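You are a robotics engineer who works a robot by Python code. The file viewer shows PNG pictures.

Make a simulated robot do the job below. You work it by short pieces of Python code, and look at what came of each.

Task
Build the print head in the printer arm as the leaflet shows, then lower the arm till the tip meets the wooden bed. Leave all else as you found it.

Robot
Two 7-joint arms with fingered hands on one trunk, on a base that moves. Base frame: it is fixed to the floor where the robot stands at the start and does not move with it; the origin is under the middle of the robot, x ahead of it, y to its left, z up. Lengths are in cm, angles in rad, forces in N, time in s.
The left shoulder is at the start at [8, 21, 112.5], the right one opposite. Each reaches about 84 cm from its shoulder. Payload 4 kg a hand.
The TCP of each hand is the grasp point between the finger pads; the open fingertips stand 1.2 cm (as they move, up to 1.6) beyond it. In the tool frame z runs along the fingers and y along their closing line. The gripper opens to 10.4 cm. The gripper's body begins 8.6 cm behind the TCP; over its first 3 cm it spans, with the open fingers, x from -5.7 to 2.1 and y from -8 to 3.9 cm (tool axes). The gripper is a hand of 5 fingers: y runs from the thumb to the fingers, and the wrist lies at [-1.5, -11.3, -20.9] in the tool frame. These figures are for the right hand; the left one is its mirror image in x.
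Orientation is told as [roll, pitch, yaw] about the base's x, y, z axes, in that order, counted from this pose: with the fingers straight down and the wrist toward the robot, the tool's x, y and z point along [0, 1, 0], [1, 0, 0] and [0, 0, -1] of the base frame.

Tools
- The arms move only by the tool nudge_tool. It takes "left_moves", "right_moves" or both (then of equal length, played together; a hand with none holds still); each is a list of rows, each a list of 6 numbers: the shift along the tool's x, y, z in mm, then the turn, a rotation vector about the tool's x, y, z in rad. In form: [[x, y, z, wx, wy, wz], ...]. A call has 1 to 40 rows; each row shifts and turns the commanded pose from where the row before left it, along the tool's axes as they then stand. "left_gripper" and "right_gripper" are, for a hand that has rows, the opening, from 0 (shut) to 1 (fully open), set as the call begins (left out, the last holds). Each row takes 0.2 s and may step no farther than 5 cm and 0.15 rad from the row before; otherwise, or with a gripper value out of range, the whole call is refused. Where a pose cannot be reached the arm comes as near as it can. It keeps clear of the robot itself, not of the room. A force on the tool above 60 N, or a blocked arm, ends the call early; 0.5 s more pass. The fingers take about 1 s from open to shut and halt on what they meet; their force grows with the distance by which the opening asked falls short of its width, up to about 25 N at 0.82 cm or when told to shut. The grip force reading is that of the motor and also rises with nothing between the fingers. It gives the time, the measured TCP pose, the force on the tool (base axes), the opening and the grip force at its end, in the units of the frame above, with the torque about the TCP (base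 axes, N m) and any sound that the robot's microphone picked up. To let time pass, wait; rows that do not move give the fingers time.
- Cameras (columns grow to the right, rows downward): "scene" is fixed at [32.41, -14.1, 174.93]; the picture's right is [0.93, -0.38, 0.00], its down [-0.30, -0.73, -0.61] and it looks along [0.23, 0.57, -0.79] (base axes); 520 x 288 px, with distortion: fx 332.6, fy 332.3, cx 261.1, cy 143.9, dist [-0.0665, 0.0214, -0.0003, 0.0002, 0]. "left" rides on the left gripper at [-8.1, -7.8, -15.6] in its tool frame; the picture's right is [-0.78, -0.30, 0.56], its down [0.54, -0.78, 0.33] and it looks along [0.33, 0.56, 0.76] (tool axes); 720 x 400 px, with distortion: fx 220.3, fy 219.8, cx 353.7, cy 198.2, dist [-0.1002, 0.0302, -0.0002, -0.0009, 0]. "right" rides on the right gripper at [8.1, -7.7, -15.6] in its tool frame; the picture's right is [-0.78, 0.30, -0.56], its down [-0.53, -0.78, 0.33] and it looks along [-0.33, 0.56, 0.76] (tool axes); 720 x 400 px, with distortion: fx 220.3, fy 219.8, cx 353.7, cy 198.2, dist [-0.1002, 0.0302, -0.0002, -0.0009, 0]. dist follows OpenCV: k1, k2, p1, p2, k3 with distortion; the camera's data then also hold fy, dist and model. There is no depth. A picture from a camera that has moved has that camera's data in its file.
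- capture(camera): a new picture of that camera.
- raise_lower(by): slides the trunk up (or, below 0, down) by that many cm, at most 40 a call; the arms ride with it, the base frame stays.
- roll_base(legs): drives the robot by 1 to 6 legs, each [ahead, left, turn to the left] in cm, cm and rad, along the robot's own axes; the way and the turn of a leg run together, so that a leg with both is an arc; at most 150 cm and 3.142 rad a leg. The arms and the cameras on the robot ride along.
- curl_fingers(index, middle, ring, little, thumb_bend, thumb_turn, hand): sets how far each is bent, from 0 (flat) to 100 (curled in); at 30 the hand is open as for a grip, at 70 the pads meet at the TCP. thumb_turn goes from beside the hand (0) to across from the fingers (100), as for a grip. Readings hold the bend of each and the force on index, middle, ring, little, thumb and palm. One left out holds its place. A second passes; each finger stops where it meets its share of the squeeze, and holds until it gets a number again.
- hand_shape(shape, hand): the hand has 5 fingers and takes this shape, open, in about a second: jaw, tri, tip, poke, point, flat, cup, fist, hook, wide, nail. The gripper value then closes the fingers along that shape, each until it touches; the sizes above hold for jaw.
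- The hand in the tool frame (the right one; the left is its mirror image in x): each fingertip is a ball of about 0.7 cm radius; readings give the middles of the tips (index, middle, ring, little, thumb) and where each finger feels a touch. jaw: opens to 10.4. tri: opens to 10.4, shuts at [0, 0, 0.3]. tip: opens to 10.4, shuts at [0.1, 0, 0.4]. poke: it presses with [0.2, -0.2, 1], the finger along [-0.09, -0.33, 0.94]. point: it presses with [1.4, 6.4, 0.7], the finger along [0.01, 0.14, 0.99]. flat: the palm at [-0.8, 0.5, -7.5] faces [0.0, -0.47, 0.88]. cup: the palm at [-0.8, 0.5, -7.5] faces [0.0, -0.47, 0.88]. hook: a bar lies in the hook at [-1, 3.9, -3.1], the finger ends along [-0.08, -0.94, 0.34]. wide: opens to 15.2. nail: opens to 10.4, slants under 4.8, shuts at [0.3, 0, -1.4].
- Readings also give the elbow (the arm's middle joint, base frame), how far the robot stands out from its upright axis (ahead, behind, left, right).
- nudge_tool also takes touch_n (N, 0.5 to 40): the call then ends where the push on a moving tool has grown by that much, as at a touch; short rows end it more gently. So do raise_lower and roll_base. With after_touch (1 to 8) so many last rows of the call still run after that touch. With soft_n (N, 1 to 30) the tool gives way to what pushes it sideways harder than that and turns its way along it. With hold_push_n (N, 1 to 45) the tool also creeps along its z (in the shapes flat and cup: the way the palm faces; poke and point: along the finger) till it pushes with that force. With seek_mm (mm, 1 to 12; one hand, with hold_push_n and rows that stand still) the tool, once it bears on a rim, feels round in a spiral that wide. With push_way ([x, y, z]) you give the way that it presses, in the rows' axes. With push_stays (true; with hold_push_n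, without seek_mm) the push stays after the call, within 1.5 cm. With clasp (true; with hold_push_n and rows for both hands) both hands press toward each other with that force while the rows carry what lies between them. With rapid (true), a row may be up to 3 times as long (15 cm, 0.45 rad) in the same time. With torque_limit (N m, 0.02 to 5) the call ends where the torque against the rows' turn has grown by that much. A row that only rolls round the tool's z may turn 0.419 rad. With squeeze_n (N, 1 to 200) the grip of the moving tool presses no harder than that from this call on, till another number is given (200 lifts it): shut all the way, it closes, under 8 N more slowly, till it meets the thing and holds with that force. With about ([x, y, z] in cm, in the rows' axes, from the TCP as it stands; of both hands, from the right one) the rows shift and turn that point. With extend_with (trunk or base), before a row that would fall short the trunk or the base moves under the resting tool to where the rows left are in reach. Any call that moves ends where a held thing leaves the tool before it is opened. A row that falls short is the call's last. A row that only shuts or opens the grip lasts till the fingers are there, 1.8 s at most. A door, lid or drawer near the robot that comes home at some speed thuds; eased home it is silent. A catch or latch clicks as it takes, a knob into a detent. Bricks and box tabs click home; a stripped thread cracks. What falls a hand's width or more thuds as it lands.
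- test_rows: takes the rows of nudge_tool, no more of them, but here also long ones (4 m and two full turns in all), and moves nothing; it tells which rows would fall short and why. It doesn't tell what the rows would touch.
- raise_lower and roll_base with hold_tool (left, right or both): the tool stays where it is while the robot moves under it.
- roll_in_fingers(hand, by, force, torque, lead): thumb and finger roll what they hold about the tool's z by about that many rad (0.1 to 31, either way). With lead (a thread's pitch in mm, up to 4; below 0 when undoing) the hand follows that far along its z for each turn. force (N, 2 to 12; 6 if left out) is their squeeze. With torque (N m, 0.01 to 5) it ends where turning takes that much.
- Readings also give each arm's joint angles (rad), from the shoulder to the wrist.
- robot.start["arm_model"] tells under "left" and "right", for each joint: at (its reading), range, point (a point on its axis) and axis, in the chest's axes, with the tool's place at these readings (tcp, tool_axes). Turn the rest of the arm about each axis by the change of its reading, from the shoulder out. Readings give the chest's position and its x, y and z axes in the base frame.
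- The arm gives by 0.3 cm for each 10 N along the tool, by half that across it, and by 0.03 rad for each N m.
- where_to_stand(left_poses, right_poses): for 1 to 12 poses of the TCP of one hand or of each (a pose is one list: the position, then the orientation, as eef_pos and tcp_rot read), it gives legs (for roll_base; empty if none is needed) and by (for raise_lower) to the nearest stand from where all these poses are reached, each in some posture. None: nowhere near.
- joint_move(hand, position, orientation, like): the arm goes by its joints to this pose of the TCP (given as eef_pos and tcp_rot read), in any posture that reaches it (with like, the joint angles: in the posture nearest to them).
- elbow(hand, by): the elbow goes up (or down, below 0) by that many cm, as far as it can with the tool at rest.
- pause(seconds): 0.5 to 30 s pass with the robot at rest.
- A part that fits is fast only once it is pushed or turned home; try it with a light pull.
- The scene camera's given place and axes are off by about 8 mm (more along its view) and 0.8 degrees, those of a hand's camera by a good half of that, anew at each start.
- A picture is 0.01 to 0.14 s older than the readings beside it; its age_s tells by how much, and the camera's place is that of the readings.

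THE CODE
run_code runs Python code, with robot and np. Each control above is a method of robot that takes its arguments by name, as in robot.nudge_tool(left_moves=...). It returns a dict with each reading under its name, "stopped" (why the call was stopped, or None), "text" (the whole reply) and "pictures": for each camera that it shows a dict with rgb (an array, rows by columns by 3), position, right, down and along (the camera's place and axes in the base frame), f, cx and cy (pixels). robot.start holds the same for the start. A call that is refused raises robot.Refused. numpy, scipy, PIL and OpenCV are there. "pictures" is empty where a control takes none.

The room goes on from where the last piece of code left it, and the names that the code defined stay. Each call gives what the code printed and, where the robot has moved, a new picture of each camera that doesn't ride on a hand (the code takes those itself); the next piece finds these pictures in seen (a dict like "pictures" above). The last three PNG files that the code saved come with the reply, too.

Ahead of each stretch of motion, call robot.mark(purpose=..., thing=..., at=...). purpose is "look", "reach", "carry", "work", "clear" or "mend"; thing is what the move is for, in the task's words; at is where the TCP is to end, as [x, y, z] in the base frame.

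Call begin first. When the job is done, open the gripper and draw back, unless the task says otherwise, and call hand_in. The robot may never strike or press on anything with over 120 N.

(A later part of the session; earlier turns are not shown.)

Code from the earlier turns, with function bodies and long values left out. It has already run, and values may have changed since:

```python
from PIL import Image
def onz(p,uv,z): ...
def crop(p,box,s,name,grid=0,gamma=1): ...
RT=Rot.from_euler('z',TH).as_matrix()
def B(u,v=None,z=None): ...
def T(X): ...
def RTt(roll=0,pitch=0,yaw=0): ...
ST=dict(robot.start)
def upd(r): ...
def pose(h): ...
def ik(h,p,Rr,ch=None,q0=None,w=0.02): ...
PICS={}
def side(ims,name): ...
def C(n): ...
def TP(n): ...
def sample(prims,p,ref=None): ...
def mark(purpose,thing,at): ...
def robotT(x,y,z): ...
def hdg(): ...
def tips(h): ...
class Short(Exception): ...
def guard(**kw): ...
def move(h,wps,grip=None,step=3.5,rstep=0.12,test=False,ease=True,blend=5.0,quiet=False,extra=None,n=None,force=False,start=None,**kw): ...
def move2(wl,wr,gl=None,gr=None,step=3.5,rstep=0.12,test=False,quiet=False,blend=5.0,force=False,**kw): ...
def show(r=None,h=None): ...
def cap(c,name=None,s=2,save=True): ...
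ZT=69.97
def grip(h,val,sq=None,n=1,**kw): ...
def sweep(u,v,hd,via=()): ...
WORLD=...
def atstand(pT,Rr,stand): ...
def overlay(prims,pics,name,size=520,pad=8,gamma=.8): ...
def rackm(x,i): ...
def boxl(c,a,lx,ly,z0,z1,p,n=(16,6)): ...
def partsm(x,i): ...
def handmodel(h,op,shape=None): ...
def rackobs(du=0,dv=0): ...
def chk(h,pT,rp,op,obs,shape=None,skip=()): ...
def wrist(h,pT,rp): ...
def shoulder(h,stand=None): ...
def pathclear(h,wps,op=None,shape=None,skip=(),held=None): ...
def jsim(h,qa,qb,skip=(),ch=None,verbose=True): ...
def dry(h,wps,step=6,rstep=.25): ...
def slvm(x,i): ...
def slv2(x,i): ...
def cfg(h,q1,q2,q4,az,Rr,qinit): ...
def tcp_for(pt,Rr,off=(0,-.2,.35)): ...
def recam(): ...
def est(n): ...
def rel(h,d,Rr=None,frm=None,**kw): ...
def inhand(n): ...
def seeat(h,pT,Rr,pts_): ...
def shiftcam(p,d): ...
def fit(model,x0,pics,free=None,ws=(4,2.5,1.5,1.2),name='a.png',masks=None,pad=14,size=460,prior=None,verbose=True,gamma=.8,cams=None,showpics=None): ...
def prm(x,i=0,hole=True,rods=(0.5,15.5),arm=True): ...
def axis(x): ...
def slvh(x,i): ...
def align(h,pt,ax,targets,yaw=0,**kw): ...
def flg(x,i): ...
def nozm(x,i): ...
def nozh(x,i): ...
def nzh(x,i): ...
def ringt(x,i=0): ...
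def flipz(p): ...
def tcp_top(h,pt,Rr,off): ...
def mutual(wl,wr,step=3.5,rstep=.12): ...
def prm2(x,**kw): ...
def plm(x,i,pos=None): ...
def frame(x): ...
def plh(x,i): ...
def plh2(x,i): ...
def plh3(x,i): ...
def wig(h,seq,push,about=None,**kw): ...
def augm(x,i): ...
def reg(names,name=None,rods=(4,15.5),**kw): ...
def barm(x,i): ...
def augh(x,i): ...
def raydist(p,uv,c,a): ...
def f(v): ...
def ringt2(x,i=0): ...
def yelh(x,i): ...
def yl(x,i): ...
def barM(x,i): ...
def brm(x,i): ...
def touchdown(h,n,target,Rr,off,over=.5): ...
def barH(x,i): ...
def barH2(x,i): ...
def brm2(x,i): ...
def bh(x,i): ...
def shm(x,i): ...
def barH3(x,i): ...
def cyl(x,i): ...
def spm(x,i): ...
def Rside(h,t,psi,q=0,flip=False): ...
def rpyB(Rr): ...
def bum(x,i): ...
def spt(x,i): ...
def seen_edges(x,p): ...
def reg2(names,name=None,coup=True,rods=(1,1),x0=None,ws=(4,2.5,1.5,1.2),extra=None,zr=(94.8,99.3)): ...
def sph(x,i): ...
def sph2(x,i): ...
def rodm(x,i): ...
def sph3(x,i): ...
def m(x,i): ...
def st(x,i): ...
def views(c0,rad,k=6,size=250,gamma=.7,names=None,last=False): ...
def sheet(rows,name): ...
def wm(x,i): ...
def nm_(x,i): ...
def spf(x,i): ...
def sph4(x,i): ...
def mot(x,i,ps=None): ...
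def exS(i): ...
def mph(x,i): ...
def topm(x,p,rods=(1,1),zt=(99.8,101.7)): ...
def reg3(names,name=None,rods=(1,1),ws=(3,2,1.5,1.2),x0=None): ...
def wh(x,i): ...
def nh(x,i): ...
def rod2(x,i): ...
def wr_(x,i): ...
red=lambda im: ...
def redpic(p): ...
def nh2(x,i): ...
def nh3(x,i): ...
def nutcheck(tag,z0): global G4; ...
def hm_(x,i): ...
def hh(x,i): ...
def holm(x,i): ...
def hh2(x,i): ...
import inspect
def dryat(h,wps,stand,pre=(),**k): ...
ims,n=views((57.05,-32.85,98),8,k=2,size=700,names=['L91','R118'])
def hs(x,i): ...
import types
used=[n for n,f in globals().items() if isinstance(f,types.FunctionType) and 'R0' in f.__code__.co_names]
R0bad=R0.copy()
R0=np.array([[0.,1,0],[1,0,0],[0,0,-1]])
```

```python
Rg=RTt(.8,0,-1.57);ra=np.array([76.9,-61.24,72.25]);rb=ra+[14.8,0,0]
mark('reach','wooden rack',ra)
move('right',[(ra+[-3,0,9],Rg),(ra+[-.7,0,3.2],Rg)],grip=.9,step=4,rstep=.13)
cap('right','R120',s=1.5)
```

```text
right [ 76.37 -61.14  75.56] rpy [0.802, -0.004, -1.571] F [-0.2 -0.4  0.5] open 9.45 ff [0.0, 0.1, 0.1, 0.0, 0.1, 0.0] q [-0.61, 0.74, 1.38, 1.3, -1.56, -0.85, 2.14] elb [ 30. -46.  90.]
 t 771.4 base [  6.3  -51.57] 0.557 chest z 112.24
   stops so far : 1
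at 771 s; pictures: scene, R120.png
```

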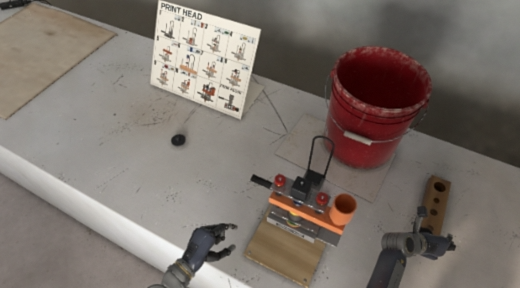

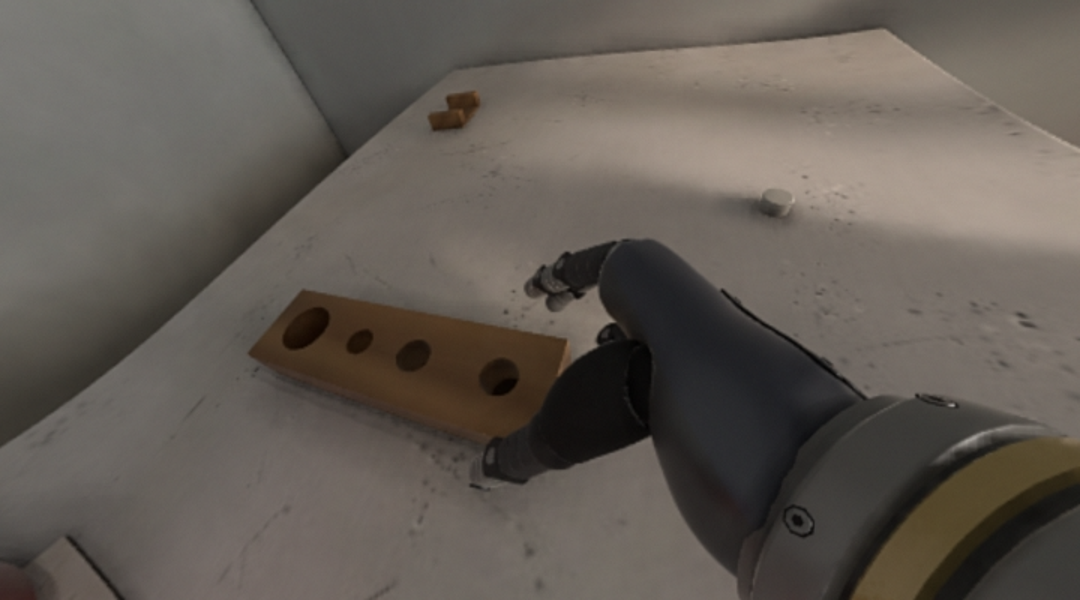

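```python
P_=TP('R120');cs_=np.array([onz(P_,uv,73.2) for uv in [(378,226.7),(202,193.3),(166.7,235.3)]]);print(cs_.round(2))
assert abs(cs_[0,1]+64.7)<.7 and abs(cs_[0,0]-75.1)<.8
r=move('right',[(ra,Rg)],step=1.2,touch_n=6)
if not r['stopped']:
    grip('right',.55,sq=12,n=3)
    print(ST['right_opening'],ST.get('right_touch'))
```

```text
[[ 74.9  -64.55  73.2 ]
 [ 99.77 -64.68  73.2 ]
 [ 99.72 -57.92  73.2 ]]
right [ 76.93 -61.39  72.04] rpy [0.796, 0.003, -1.57] F [ 0.9  0.3 -0.7] open 9.45 ff [0.0, 0.1, 0.0, 0.0, 0.0, 0.1] q [-0.55, 0.7, 1.35, 1.18, -1.59, -0.82, 2.25] elb [ 31. -47.  89.]
 t 773.2 base [  6.3  -51.57] 0.557 chest z 112.24
   stops so far : 1
right [ 76.87 -61.27  72.13] rpy [0.796, 0.003, -1.568] F [-0.8  1.2  0.2] open 6.7 ff [4.4, 5.9, 0.0, 0.0, 11.1, 0.0] q [-0.56, 0.7, 1.35, 1.18, -1.59, -0.82, 2.24] elb [ 31. -48.  89.]
 t 774.7 base [  6.3  -51.57] 0.557 chest z 112.24
   left_mean force : [0.0, -0.22, -0.09]
   right_mean force : [-0.16, 0.26, 0.23]
   right_touch : [[0.97, 3.41, 0.41], [-0.78, 3.39, 0.42], None, None, [-0.03, -3.61, 0.33]]
   stops so far : 1
   tips [[0.88, 3.92, 0.45], [-0.8, 3.95, 0.33], [-2.53, -0.69, -6.05], [-3.58, -0.84, -6.68], [0.06, -4.08, 0.34]]
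6.7 [[0.97, 3.41, 0.41], [-0.78, 3.39, 0.42], None, None, [-0.03, -3.61, 0.33]]
at 775 s; pictures: scene
```

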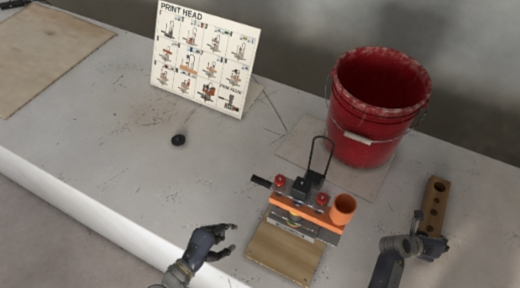

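```python
mark('carry','wooden rack',[91.7,-61.25,72.15])
r=rel('right',[[14.8,0,0.03]],step=1.5)
cap('right','R121',s=1.5);print(ST['right_opening'],ST.get('right_touch'))
```

```text
right [ 91.72 -61.2   72.22] rpy [0.795, 0.001, -1.572] F [-2.1  0.6 -1.1] open 6.59 ff [4.3, 6.3, 0.1, 0.0, 11.0, 0.0] q [0.21, 1.08, 0.91, 0.12, -1.99, -0.92, 2.72] elb [ 48. -55.  97.]
 t 777.5 base [  6.3  -51.57] 0.557 chest z 112.37
   right_touch : [[0.88, 3.37, 0.34], [-0.83, 3.33, 0.39], None, None, [0.02, -3.53, 0.34]]
   stops so far : 1
6.59 [[0.88, 3.37, 0.34], [-0.83, 3.33, 0.39], None, None, [0.02, -3.53, 0.34]]
at 778 s; pictures: scene, R121.png
```

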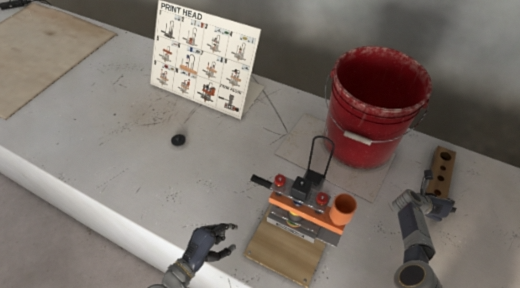

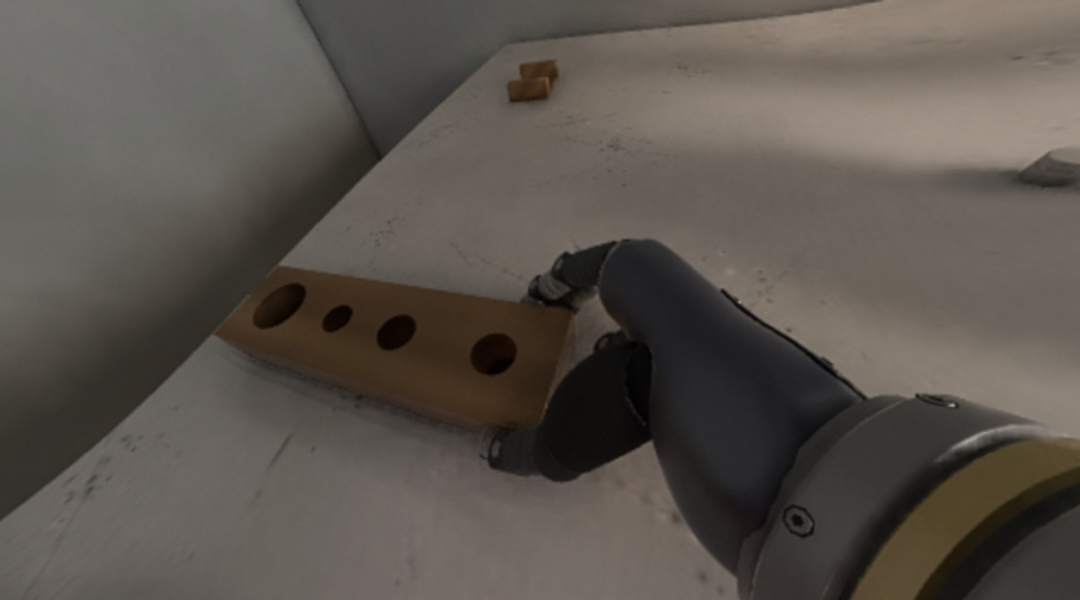

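```python
P_=TP('R121');print(np.array([onz(P_,np.array(uv)/1.5,73.2) for uv in [(573,308),(277,266),(213,333),(541,430)]]).round(2))
WORLD['rack']=('b',(89.8,-64.7,70),(114.7,-57.7,73.2))
ims,n=views((60,-85,71),3.2,k=8,size=380);sheet(ims,'a.png',4) if 'cols' in str(inspect.signature(sheet)) or True else None;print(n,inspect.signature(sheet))
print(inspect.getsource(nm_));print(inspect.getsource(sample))
```

```text
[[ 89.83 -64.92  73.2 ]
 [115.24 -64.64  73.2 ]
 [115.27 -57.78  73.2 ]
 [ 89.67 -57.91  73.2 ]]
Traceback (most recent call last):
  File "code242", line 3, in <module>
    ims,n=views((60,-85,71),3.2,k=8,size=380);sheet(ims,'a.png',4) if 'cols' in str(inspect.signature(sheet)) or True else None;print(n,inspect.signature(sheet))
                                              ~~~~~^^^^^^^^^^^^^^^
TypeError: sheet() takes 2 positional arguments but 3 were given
at 778 s; pictures: none, as the robot has not moved
```

```python
print(n)
side(ims[:4],'a.png');side(ims[4:],'b.png')
```

```text
['R67', 'R121', 'R21', 'R66', 'R120', 'R117', 'L58', 'R13']
at 778 s; pictures: a.png, b.png
```

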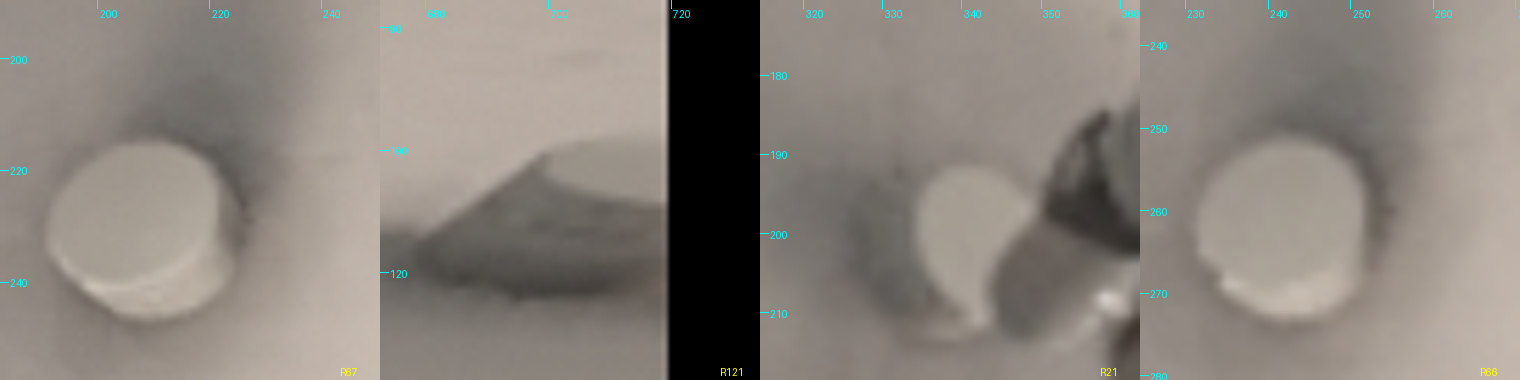

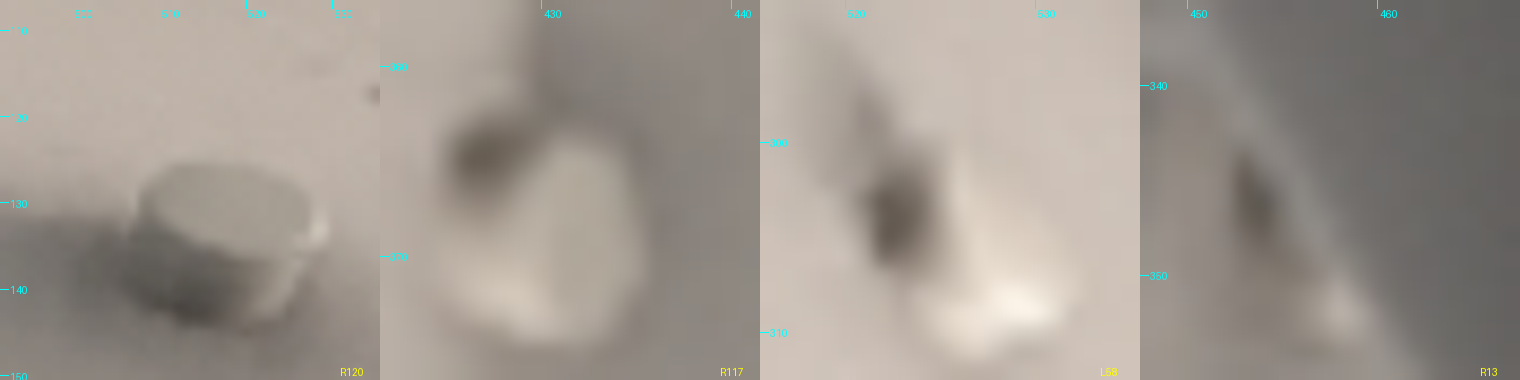

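```python
def km(x,i):
    c0=np.array([x['u'],x['v'],ZT]);c1=c0+[0,0,x['h']];return [('circ',c1,x['r'],'full'),('circ',c0,x['r'],'near'),('side',c0,c1,x['r'])]
for nms in (['R67'],['R66'],['R120'],['R67','R120']):
    KN=fit(km,dict(u=60,v=-85,h=1.9,r=1.6),nms,name='a.png',size=500,ws=(4,3,2,1.5,1.2))
print([n for n in PICS if n.startswith('LF')])
ims,n=views((107,43,87),24,k=2,size=760,gamma=1);side(ims,'b.png');print(n)
```

```text
u 60.25±0.04, v -84.38±0.03, h 0.88±0.09, r 1.84±0.01 | med 0.15 px
u 60.47±0.05, v -84.31±0.04, h 0.00±0.19, r 1.86±0.02 | med 0.23 px
u 59.65±0.02, v -84.33±0.05, h 1.42±0.04, r 1.29±0.01 | med 0.16 px
u 60.19±0.02, v -84.43±0.02, h 1.19±0.03, r 1.82±0.01 | med 0.25 px
['LF1', 'LF2', 'LF3']
['L43', 'L52']
at 778 s; pictures: a.png, b.png
```

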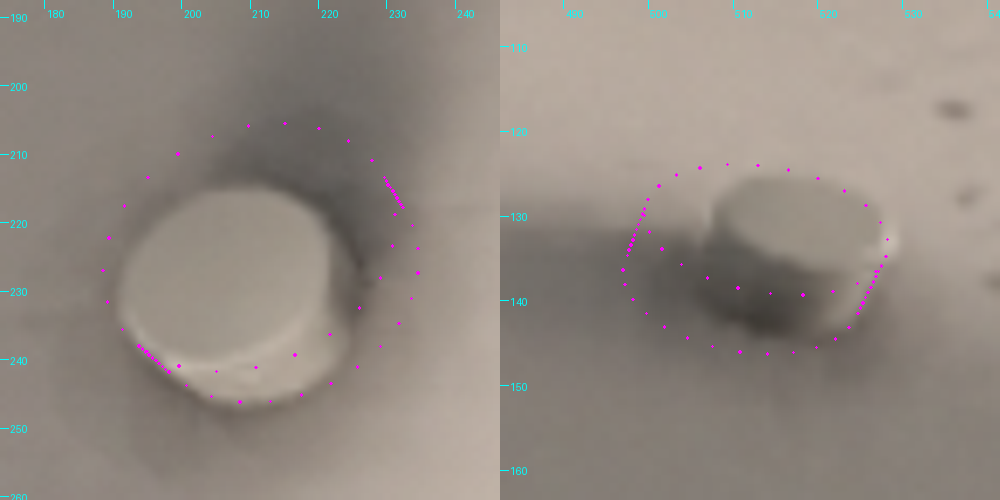

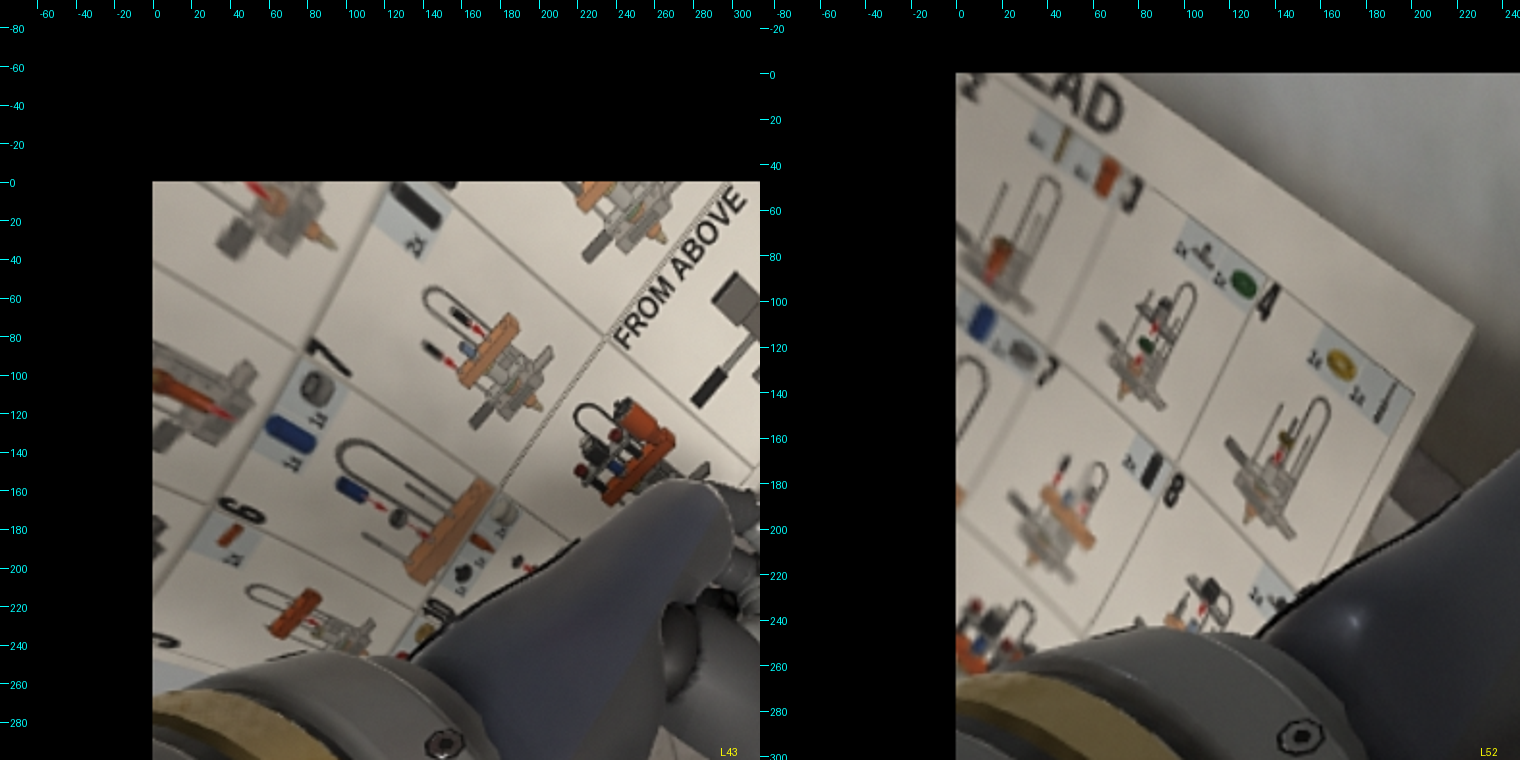

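```python
for nms in (['R67'],['R120'],['R67','R120']):
    KN=fit(km,dict(u=59.75,v=-84.5,h=1.45,r=1.3),nms,name='a.png',size=500,ws=(2.5,2,1.5,1.2))
for n in ['LF1','LF2','LF3']: print(n,PICS[n]['rgb'].shape if isinstance(PICS[n],dict) else type(PICS[n]))
side([Image.fromarray(PICS[n]['rgb']) for n in ['LF1','LF2']],'b.png');Image.fromarray(PICS['LF3']['rgb']).resize((1440,800),Image.BICUBIC).save('c.png')
```

```text
u 59.66±0.02, v -84.24±0.02, h 1.27±0.05, r 1.31±0.01 | med 0.10 px
u 59.65±0.02, v -84.33±0.05, h 1.42±0.04, r 1.29±0.01 | med 0.17 px
u 59.64±0.01, v -84.27±0.01, h 1.44±0.02, r 1.29±0.01 | med 0.23 px
LF1 (400, 720, 3)
LF2 (400, 720, 3)
LF3 (400, 720, 3)
at 778 s; pictures: a.png, b.png, c.png
```

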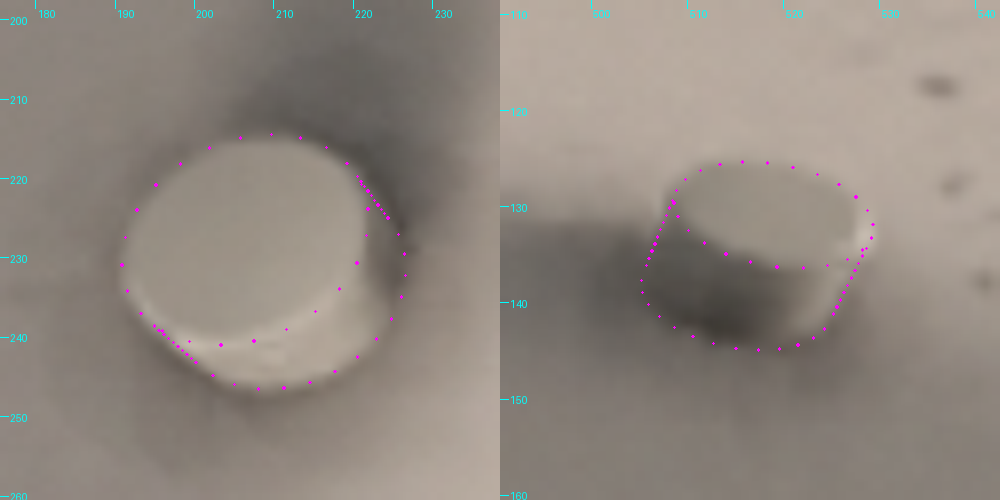

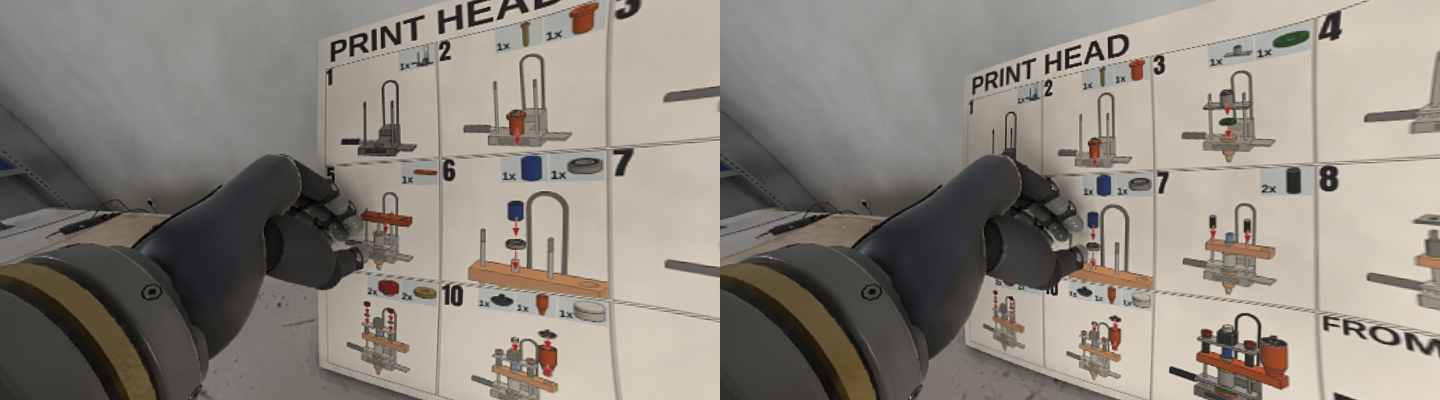

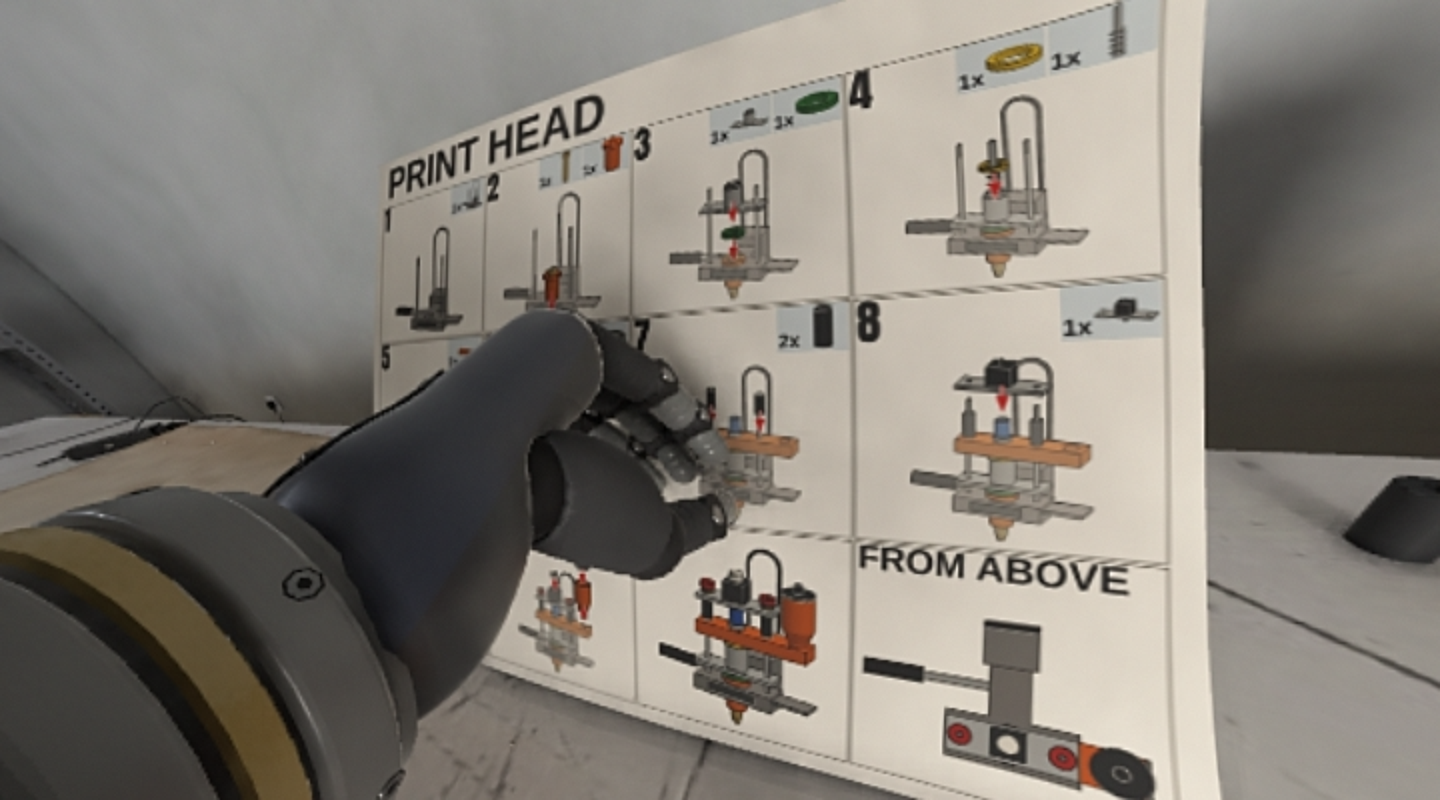

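```python
a1=crop(PICS['LF1'],(470,280,620,400),6,'/tmp/x.jpg',grid=50);a2=crop(PICS['LF2'],(470,300,590,400),6,'/tmp/x.jpg',grid=50);side([a1,a2],'a.png')
ims,n=views((71.5,34.3,71),4.5,k=5,size=330,gamma=.55);side(ims,'b.png');print(n)
```

```text
['L43', 'R107', 'R84', 'L1', 'L0']
at 778 s; pictures: a.png, b.png
```

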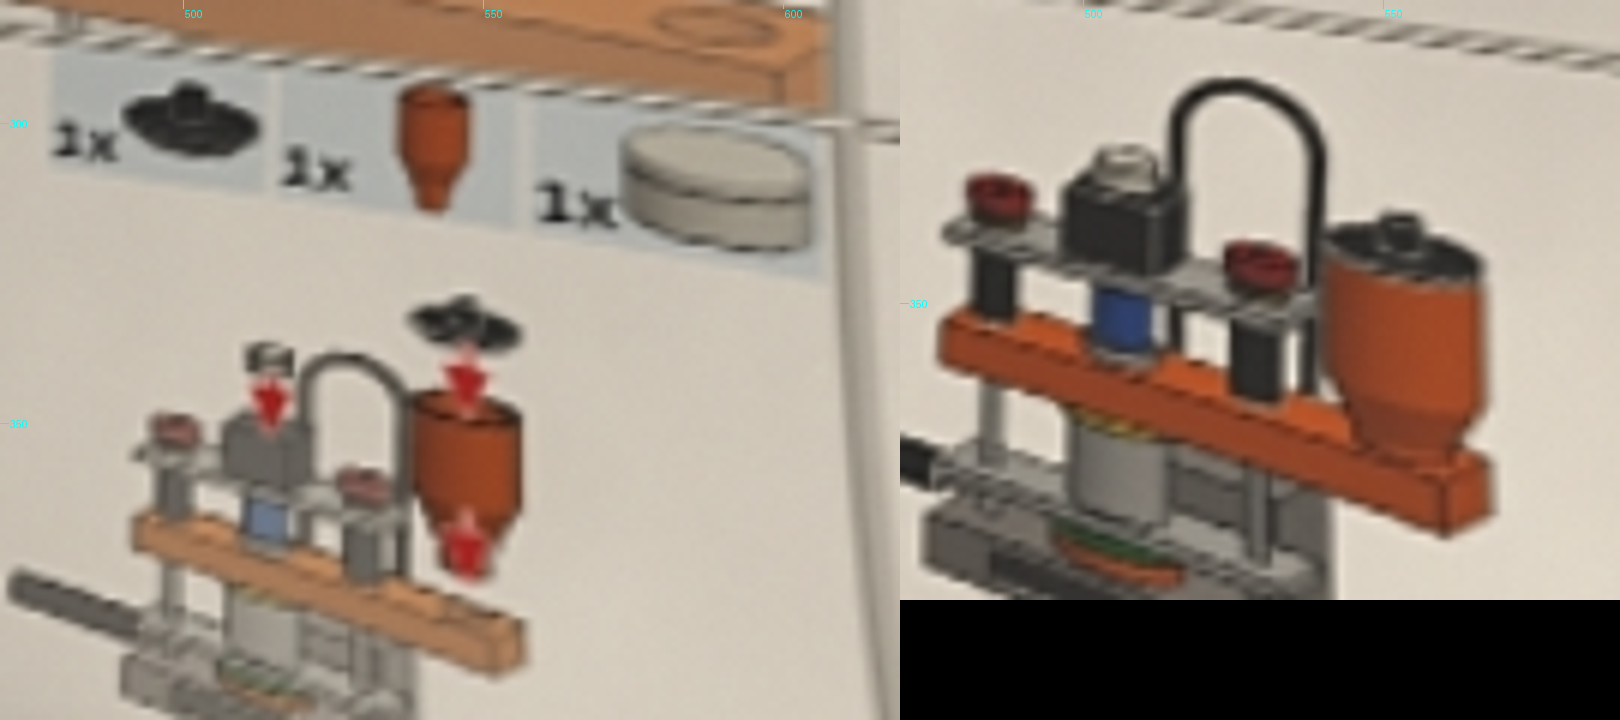

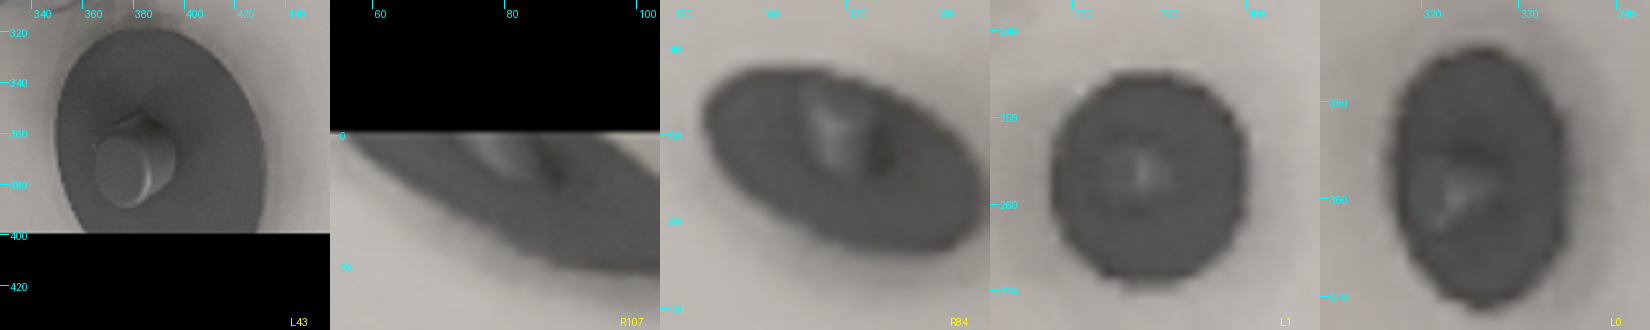

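```python
WORLD['knob']=('c',(59.64,-84.27),1.3,70,71.42)
Rk=RTt(0,0,-.7);pk=tcp_for((59.64,-84.27,ZT+.95),Rk,(.05,-.12,.36));print(pk)
pn=T(pose('right')[0])
w=[(pn+[-3.5,0,4.5],None),(pn+[-12,-5,7.5],RTt(.55,0,-1.35)),(pk+[1,1,6],Rk),(pk+[0,0,3.2],Rk)]
print(dry('right',w));pathclear('right',w,op=9,shape='tri')
mark('clear','wooden rack',w[0][0])
rel('right',[[0,0,.03]],grip=.88,n=3)
mark('reach','white knob',pk)
move('right',w,step=4,rstep=.13)
r=upd(robot.hand_shape(shape='tip',hand='right'));show(r,'right')
cap('right','R122',s=1.5)
```

```text
[ 59.7  -84.39  71.28]
(8, 'every row is in reach')
clearance (cm, at share of path): {'table': (1.4, 0.02), 'rack': (1.0, 0.02)}
right [ 91.59 -61.24  72.22] rpy [0.795, 0.003, -1.572] F [-0.4 -0.   0.3] open 9.25 ff [0.1, 0.0, 0.0, 0.1, 0.1, 0.0] q [0.19, 1.06, 0.92, 0.17, -1.98, -0.91, 2.69] elb [ 48. -55.  97.]
 t 780.2 base [  6.3  -51.57] 0.557 chest z 112.37
   stops so far : 1
right [ 59.88 -84.49  74.54] rpy [0.002, 0.003, -0.698] F [-0.4  0.3 -0.1] open 9.29 ff [0.0, 0.0, 0.0, 0.0, 0.0, 0.0] q [-0.13, 0.6, 1.57, 1.83, -0.4, -1.18, -0.35] elb [ 36. -53.  88.]
 t 784.0 base [  6.3  -51.57] 0.557 chest z 112.3
   stops so far : 1
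right [ 59.89 -84.47  74.55] rpy [0.002, 0.001, -0.698] F [-0.1 -0.2 -0.6] open 9.61 ff [0.1, 0.0, 0.1, 0.0, 0.1, 0.0] q [-0.13, 0.6, 1.57, 1.83, -0.4, -1.18, -0.35] elb [ 36. -53.  88.]
 t 784.9 base [  6.3  -51.57] 0.557 chest z 112.3
   stops so far : 1
at 786 s; pictures: scene, R122.png
```

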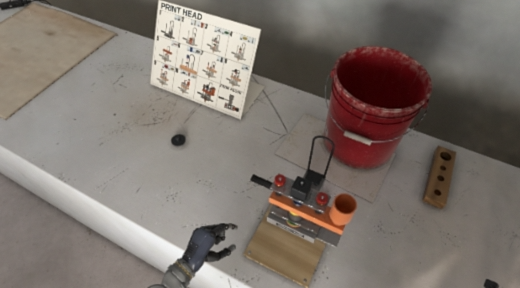

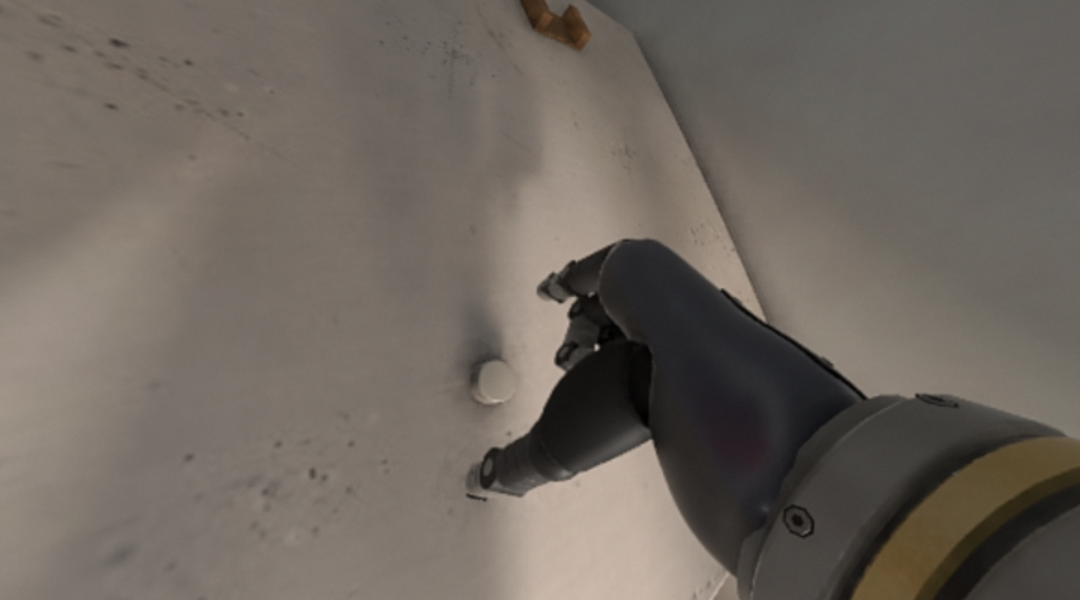

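```python
KN=fit(km,dict(u=59.64,v=-84.27,h=1.44,r=1.3),['R122'],free=['u','v'],name='a.png',size=500,ws=(3,2,1.5,1.2))
KN2=fit(km,dict(KN),['R122','R120'],name=None,ws=(2,1.5,1.2))
print(ST['right_fingertips'])
```

```text
u 59.63±0.01, v -84.45±0.02 | med 0.18 px
u 59.63±0.01, v -84.44±0.02, h 1.35±0.03, r 1.30±0.01 | med 0.19 px
[[0.09, 5.61, 0.31], [-0.97, -0.4, -4.45], [-2.5, -0.69, -5.66], [-3.7, -0.78, -6.21], [0.02, -5.92, 0.16]]
at 786 s; pictures: a.png
```

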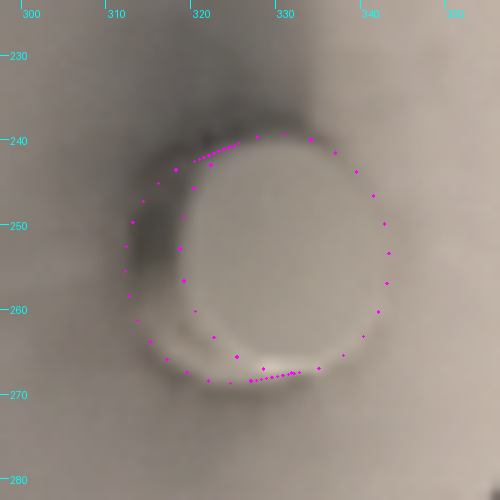

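```python
pk=tcp_for((59.63,-84.45,ZT+.9),Rk,(.05,-.12,.36));print(pk)
r=move('right',[(pk+[0,0,1.2],Rk),(pk,Rk)],grip=.4,n=7,touch_n=3,blend=1)
cap('right','R123',save=False)
KN=fit(km,dict(u=59.63,v=-84.45,h=1.4,r=1.3),['R123'],free=['u','v'],name='a.png',size=600,pad=30,ws=(2,1.5,1.2),masks='hand')
pp,RR_=pose('right');print('knob in tool',(RR_.T@(B(KN['u'],KN['v'],ZT+.9)-pp)).round(2),ST['right_fingertips'])
```

```text
[ 59.69 -84.57  71.23]
STOPPED: stopped in row 7 (right hand): the force on the tool changed by as much as was asked; the commanded pose now lies on the row's line, as far along as the tool got
right [ 59.53 -84.6   71.16] rpy [-0.002, -0.005, -0.697] F [-0.5 -0.2  1.4] open 4.21 ff [0.8, 0.1, 0.1, 0.1, 0.5, 0.0] q [-0.2, 0.55, 1.66, 1.77, -0.35, -1.07, -0.33] elb [ 34. -53.  87.]
 t 790.8 base [  6.3  -51.57] 0.557 chest z 112.29
   right_touch : [[0.31, 3.0, 1.19], None, None, None, [0.41, -3.23, 1.18]]
   stops so far : 1
   stopped in row 7 (right hand) : the force on the tool changed by as much as was asked; the commanded pose now lies on the row's line, as far along as the tool got
u 59.64±0.02, v -84.47±0.02 | med 0.16 px
knob in tool [ 0.17 -0.    0.29] [[-0.05, 2.67, 0.39], [-0.86, -0.42, -4.75], [-2.51, -0.68, -5.53], [-3.62, -0.82, -6.21], [0.01, -2.88, 0.38]]
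at 791 s; pictures: scene, a.png
```

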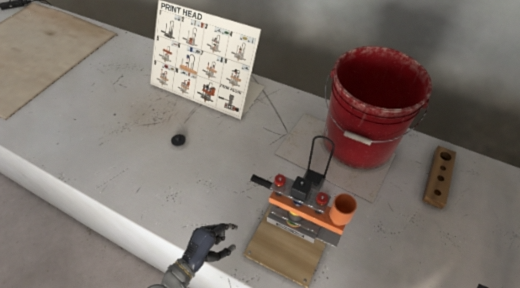

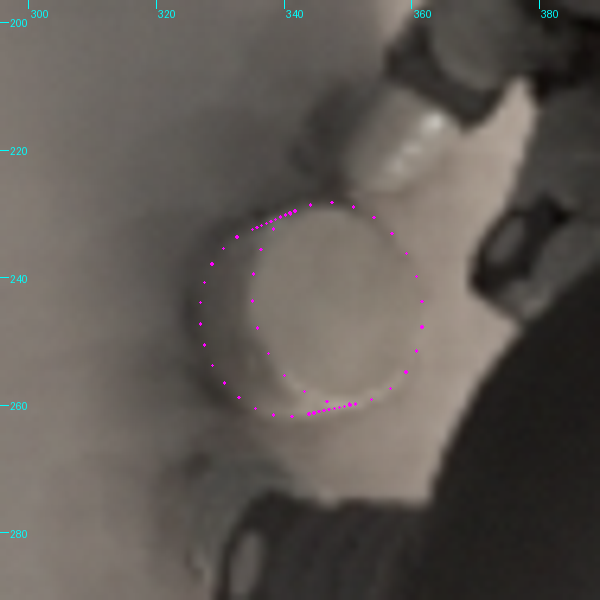

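```python
d=T(RR_@np.array([.15,.11,-.13]))
rel('right',[d],n=1)
grip('right',0.1,sq=6.5,n=5);print(ST.get('right_touch'))
cap('right','R124',save=False)
KN=fit(km,dict(u=59.63,v=-84.45,h=1.4,r=1.3),['R124'],free=['u','v'],name='a.png',size=600,pad=30,ws=(2,1.5,1.2),masks='hand')
pp,RR_=pose('right');kt=RR_.T@(B(KN['u'],KN['v'],ZT)-pp);print('knob bottom in tool',kt.round(2))
```

```text
right [ 59.71 -84.62  71.22] rpy [-0.002, -0.003, -0.697] F [-0.6 -0.  -0.6] open 4.3 ff [0.1, 0.0, 0.0, 0.1, 0.1, 0.0] q [-0.19, 0.55, 1.65, 1.76, -0.36, -1.07, -0.33] elb [ 34. -53.  87.]
 t 791.4 base [  6.3  -51.57] 0.557 chest z 112.29
   stops so far : 1
right [ 59.69 -84.63  71.27] rpy [-0.002, -0.003, -0.697] F [-0.1  0.8  0.7] open 2.33 ff [5.1, 0.0, 0.0, 0.0, 5.1, 0.1] q [-0.19, 0.55, 1.65, 1.77, -0.36, -1.07, -0.33] elb [ 34. -53.  87.]
 t 793.1 base [  6.3  -51.57] 0.557 chest z 112.3
   left_mean force : [-0.06, 0.03, -0.11]
   right_mean force : [-0.03, -0.03, -0.11]
   right_touch : [[0.07, 1.18, 0.34], None, None, None, [0.05, -1.27, 0.17]]
   stops so far : 1
   tips [[0.05, 1.72, 0.45], [-0.99, -0.3, -5.52], [-2.5, -0.67, -6.38], [-3.59, -0.67, -6.89], [-0.02, -1.93, 0.34]]
[[0.07, 1.18, 0.34], None, None, None, [0.05, -1.27, 0.17]]
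u 59.83±0.02, v -84.22±0.03 | med 0.12 px
knob bottom in tool [ 0.4  -0.16  1.3 ]
at 793 s; pictures: scene, a.png
```

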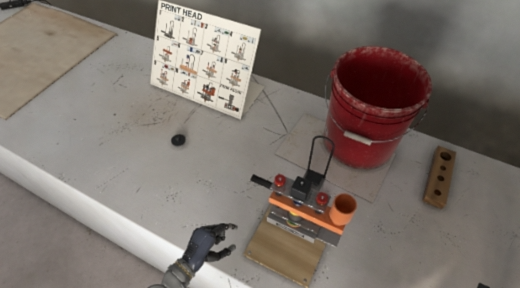

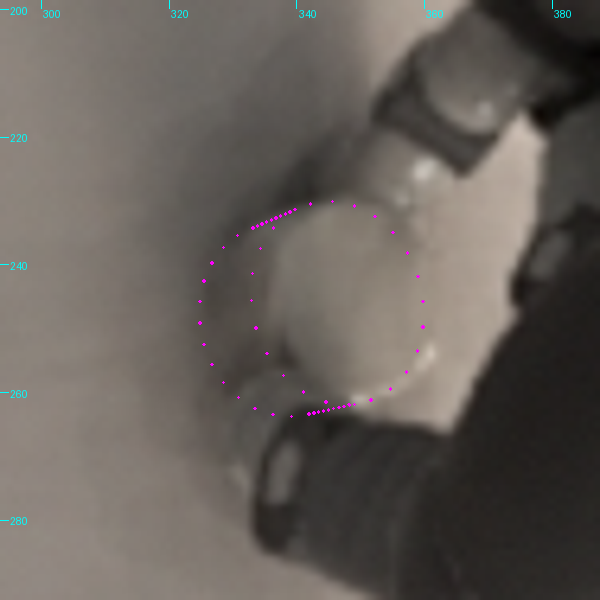

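```python
def enh(n,box,sc,lo=None,hi=None):
    im=PICS[n]['rgb'][box[1]:box[3],box[0]:box[2]].astype(float);lo=np.percentile(im,8) if lo is None else lo;hi=np.percentile(im,99.5) if hi is None else hi
    return Image.fromarray((np.clip((im-lo)/(hi-lo),0,1)*255).astype(np.uint8)).resize((int((box[2]-box[0])*sc),int((box[3]-box[1])*sc)),Image.BICUBIC)
side([enh('R123',(315,215,375,275),12,60,170),enh('R124',(315,215,375,275),12,60,170)],'a.png')
def kt_(x,i):
    c1=np.array([x['u'],x['v'],ZT+x['h']]);return [('circ',c1,x['r'],'full')]
KN=fit(kt_,dict(u=59.63,v=-84.47,h=1.4,r=1.22),['R123'],free=['u','v','r'],name=None,ws=(1.5,1.2))
KN=fit(kt_,dict(u=59.63,v=-84.47,h=1.4,r=KN['r']),['R124'],free=['u','v'],name='b.png',size=600,ws=(1.5,1.2))
print((RR_.T@(B(KN['u'],KN['v'],ZT)-pp)).round(2))
```

```text
u 59.67±0.02, v -84.34±0.02, r 1.24±0.01 | med 0.20 px
u 59.85±0.01, v -84.48±0.02 | med 0.15 px
[0.22 0.03 1.3 ]
at 793 s; pictures: a.png, b.png
```

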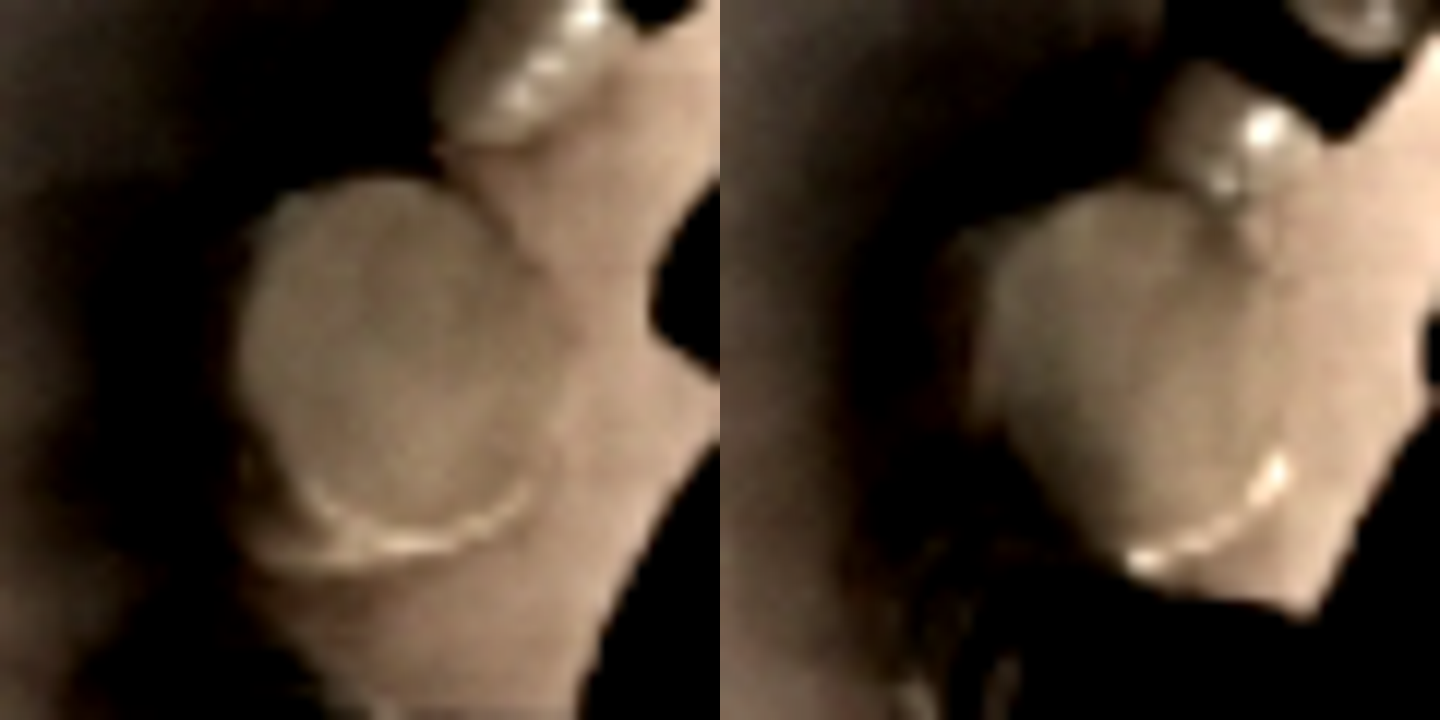

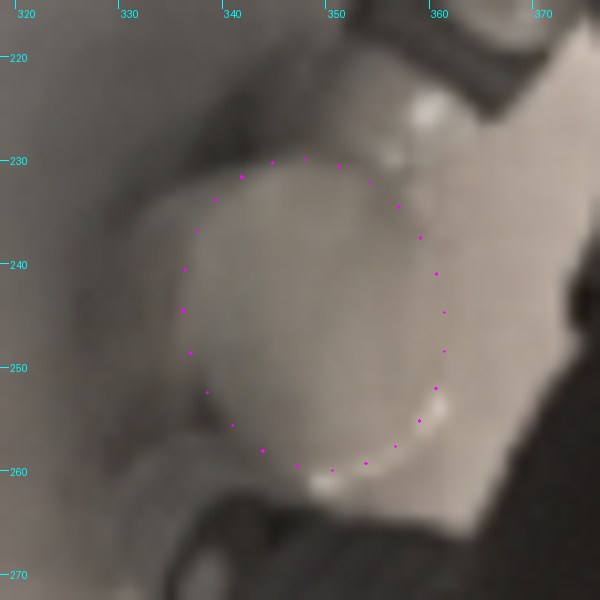

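```python
WORLD.pop('knob',None)
S2=(6,-5,-.25)
Rw=RTt(0,-.5,.5);pw=np.array([52.4,-45,96.])
Rlid=RTt(0,0,.2);Rlh=RTt(0,0,-.7)
print(dryat('left',[((71.5,34.3,78),Rlid),((71.5,34.3,72),Rlid),((70,32,80),Rlid),((58,0,108),RTt(0,0,-.35)),((57,-32.86,109),Rlh),((57,-32.86,105),Rlh),((57,-30,110),Rlh),((50,-8,100),RTt(0,-.5,-.5)),((64.6,-7,86),RTt(0,0,0)),((64.6,-7,79),RTt(0,0,0))],S2,step=8,rstep=.3))
pn=T(pose('right')[0])
for yk in (0,.3,.6):
    print(yk,dryat('right',[(pw,Rw),((53,-42,108),RTt(0,-.2,.4)),((57.1,-21.45,109),RTt(0,0,yk)),((57.1,-21.45,104.5),RTt(0,0,yk))],S2,pre=[(pn+[0,0,5],None)]))
print(atstand(pw,Rw,S2)[0],atstand((71.5,34.3,78),Rlid,S2)[0])
```

```text
(25, 'every row is in reach')
0 (16, 'every row is in reach')
0.3 (16, 'every row is in reach')
0.6 (16, 'every row is in reach')
[ 67.28 -45.72  96.  ] [23.22 22.92 78.  ]
at 793 s; pictures: scene
```

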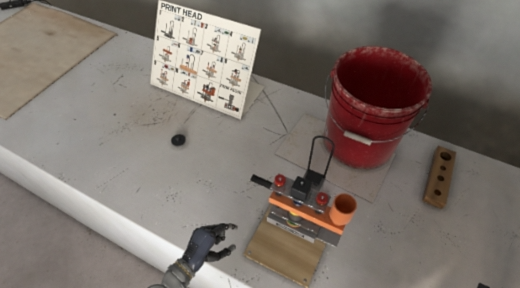

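```python
mark('carry','white knob',[52.4,-47,96])
rel('right',[[0,0,2.4]],step=.8,ease=False);print(ST.get('right_touch'))
pw=np.array([52.4,-47.5,96.])
wr_=[(pn+[1,3,12],RTt(0,-.1,-.3)),atstand(pw,Rw,S2)];wl_=[atstand((71.2,34.3,78.5),Rlid,S2)]
pathclear('right',wr_,shape='tip');pathclear('left',wl_,shape='tip')
move2(wl_,wr_,test=True)
cap('right','R125',save=False);side([enh('R125',(315,215,375,275),12,50,190)],'a.png')
```

```text
right [ 59.71 -84.58  73.9 ] rpy [-0.002, -0.005, -0.697] F [ 0.1  0.2 -0.3] open 2.33 ff [5.2, 0.1, 0.1, 0.1, 5.1, 0.0] q [-0.16, 0.58, 1.6, 1.82, -0.39, -1.15, -0.34] elb [ 35. -53.  87.]
 t 794.4 base [  6.3  -51.57] 0.557 chest z 112.3
   right_touch : [[0.13, 1.22, 0.28], None, None, None, [0.05, -1.24, 0.17]]
   stops so far : 1
[[0.13, 1.22, 0.28], None, None, None, [0.05, -1.24, 0.17]]
clearance (cm, at share of path): {}
clearance (cm, at share of path): {}
19 every row is in reach
left fingertips at the last pose, as now bent (base frame): [[2.2, 34.7, 78.1], [1.8, 31.6, 83.2], [0.3, 31.1, 84.0], [-0.8, 30.8, 84.7], [3.0, 29.5, 78.2]]
right fingertips at the last pose, as now bent (base frame): [[82.7, 10.6, 96.4], [85.6, 6.8, 101.0], [87.2, 7.0, 101.5], [88.5, 7.1, 101.9], [84.1, 7.7, 94.8]]
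at 794 s; pictures: scene, a.png
```

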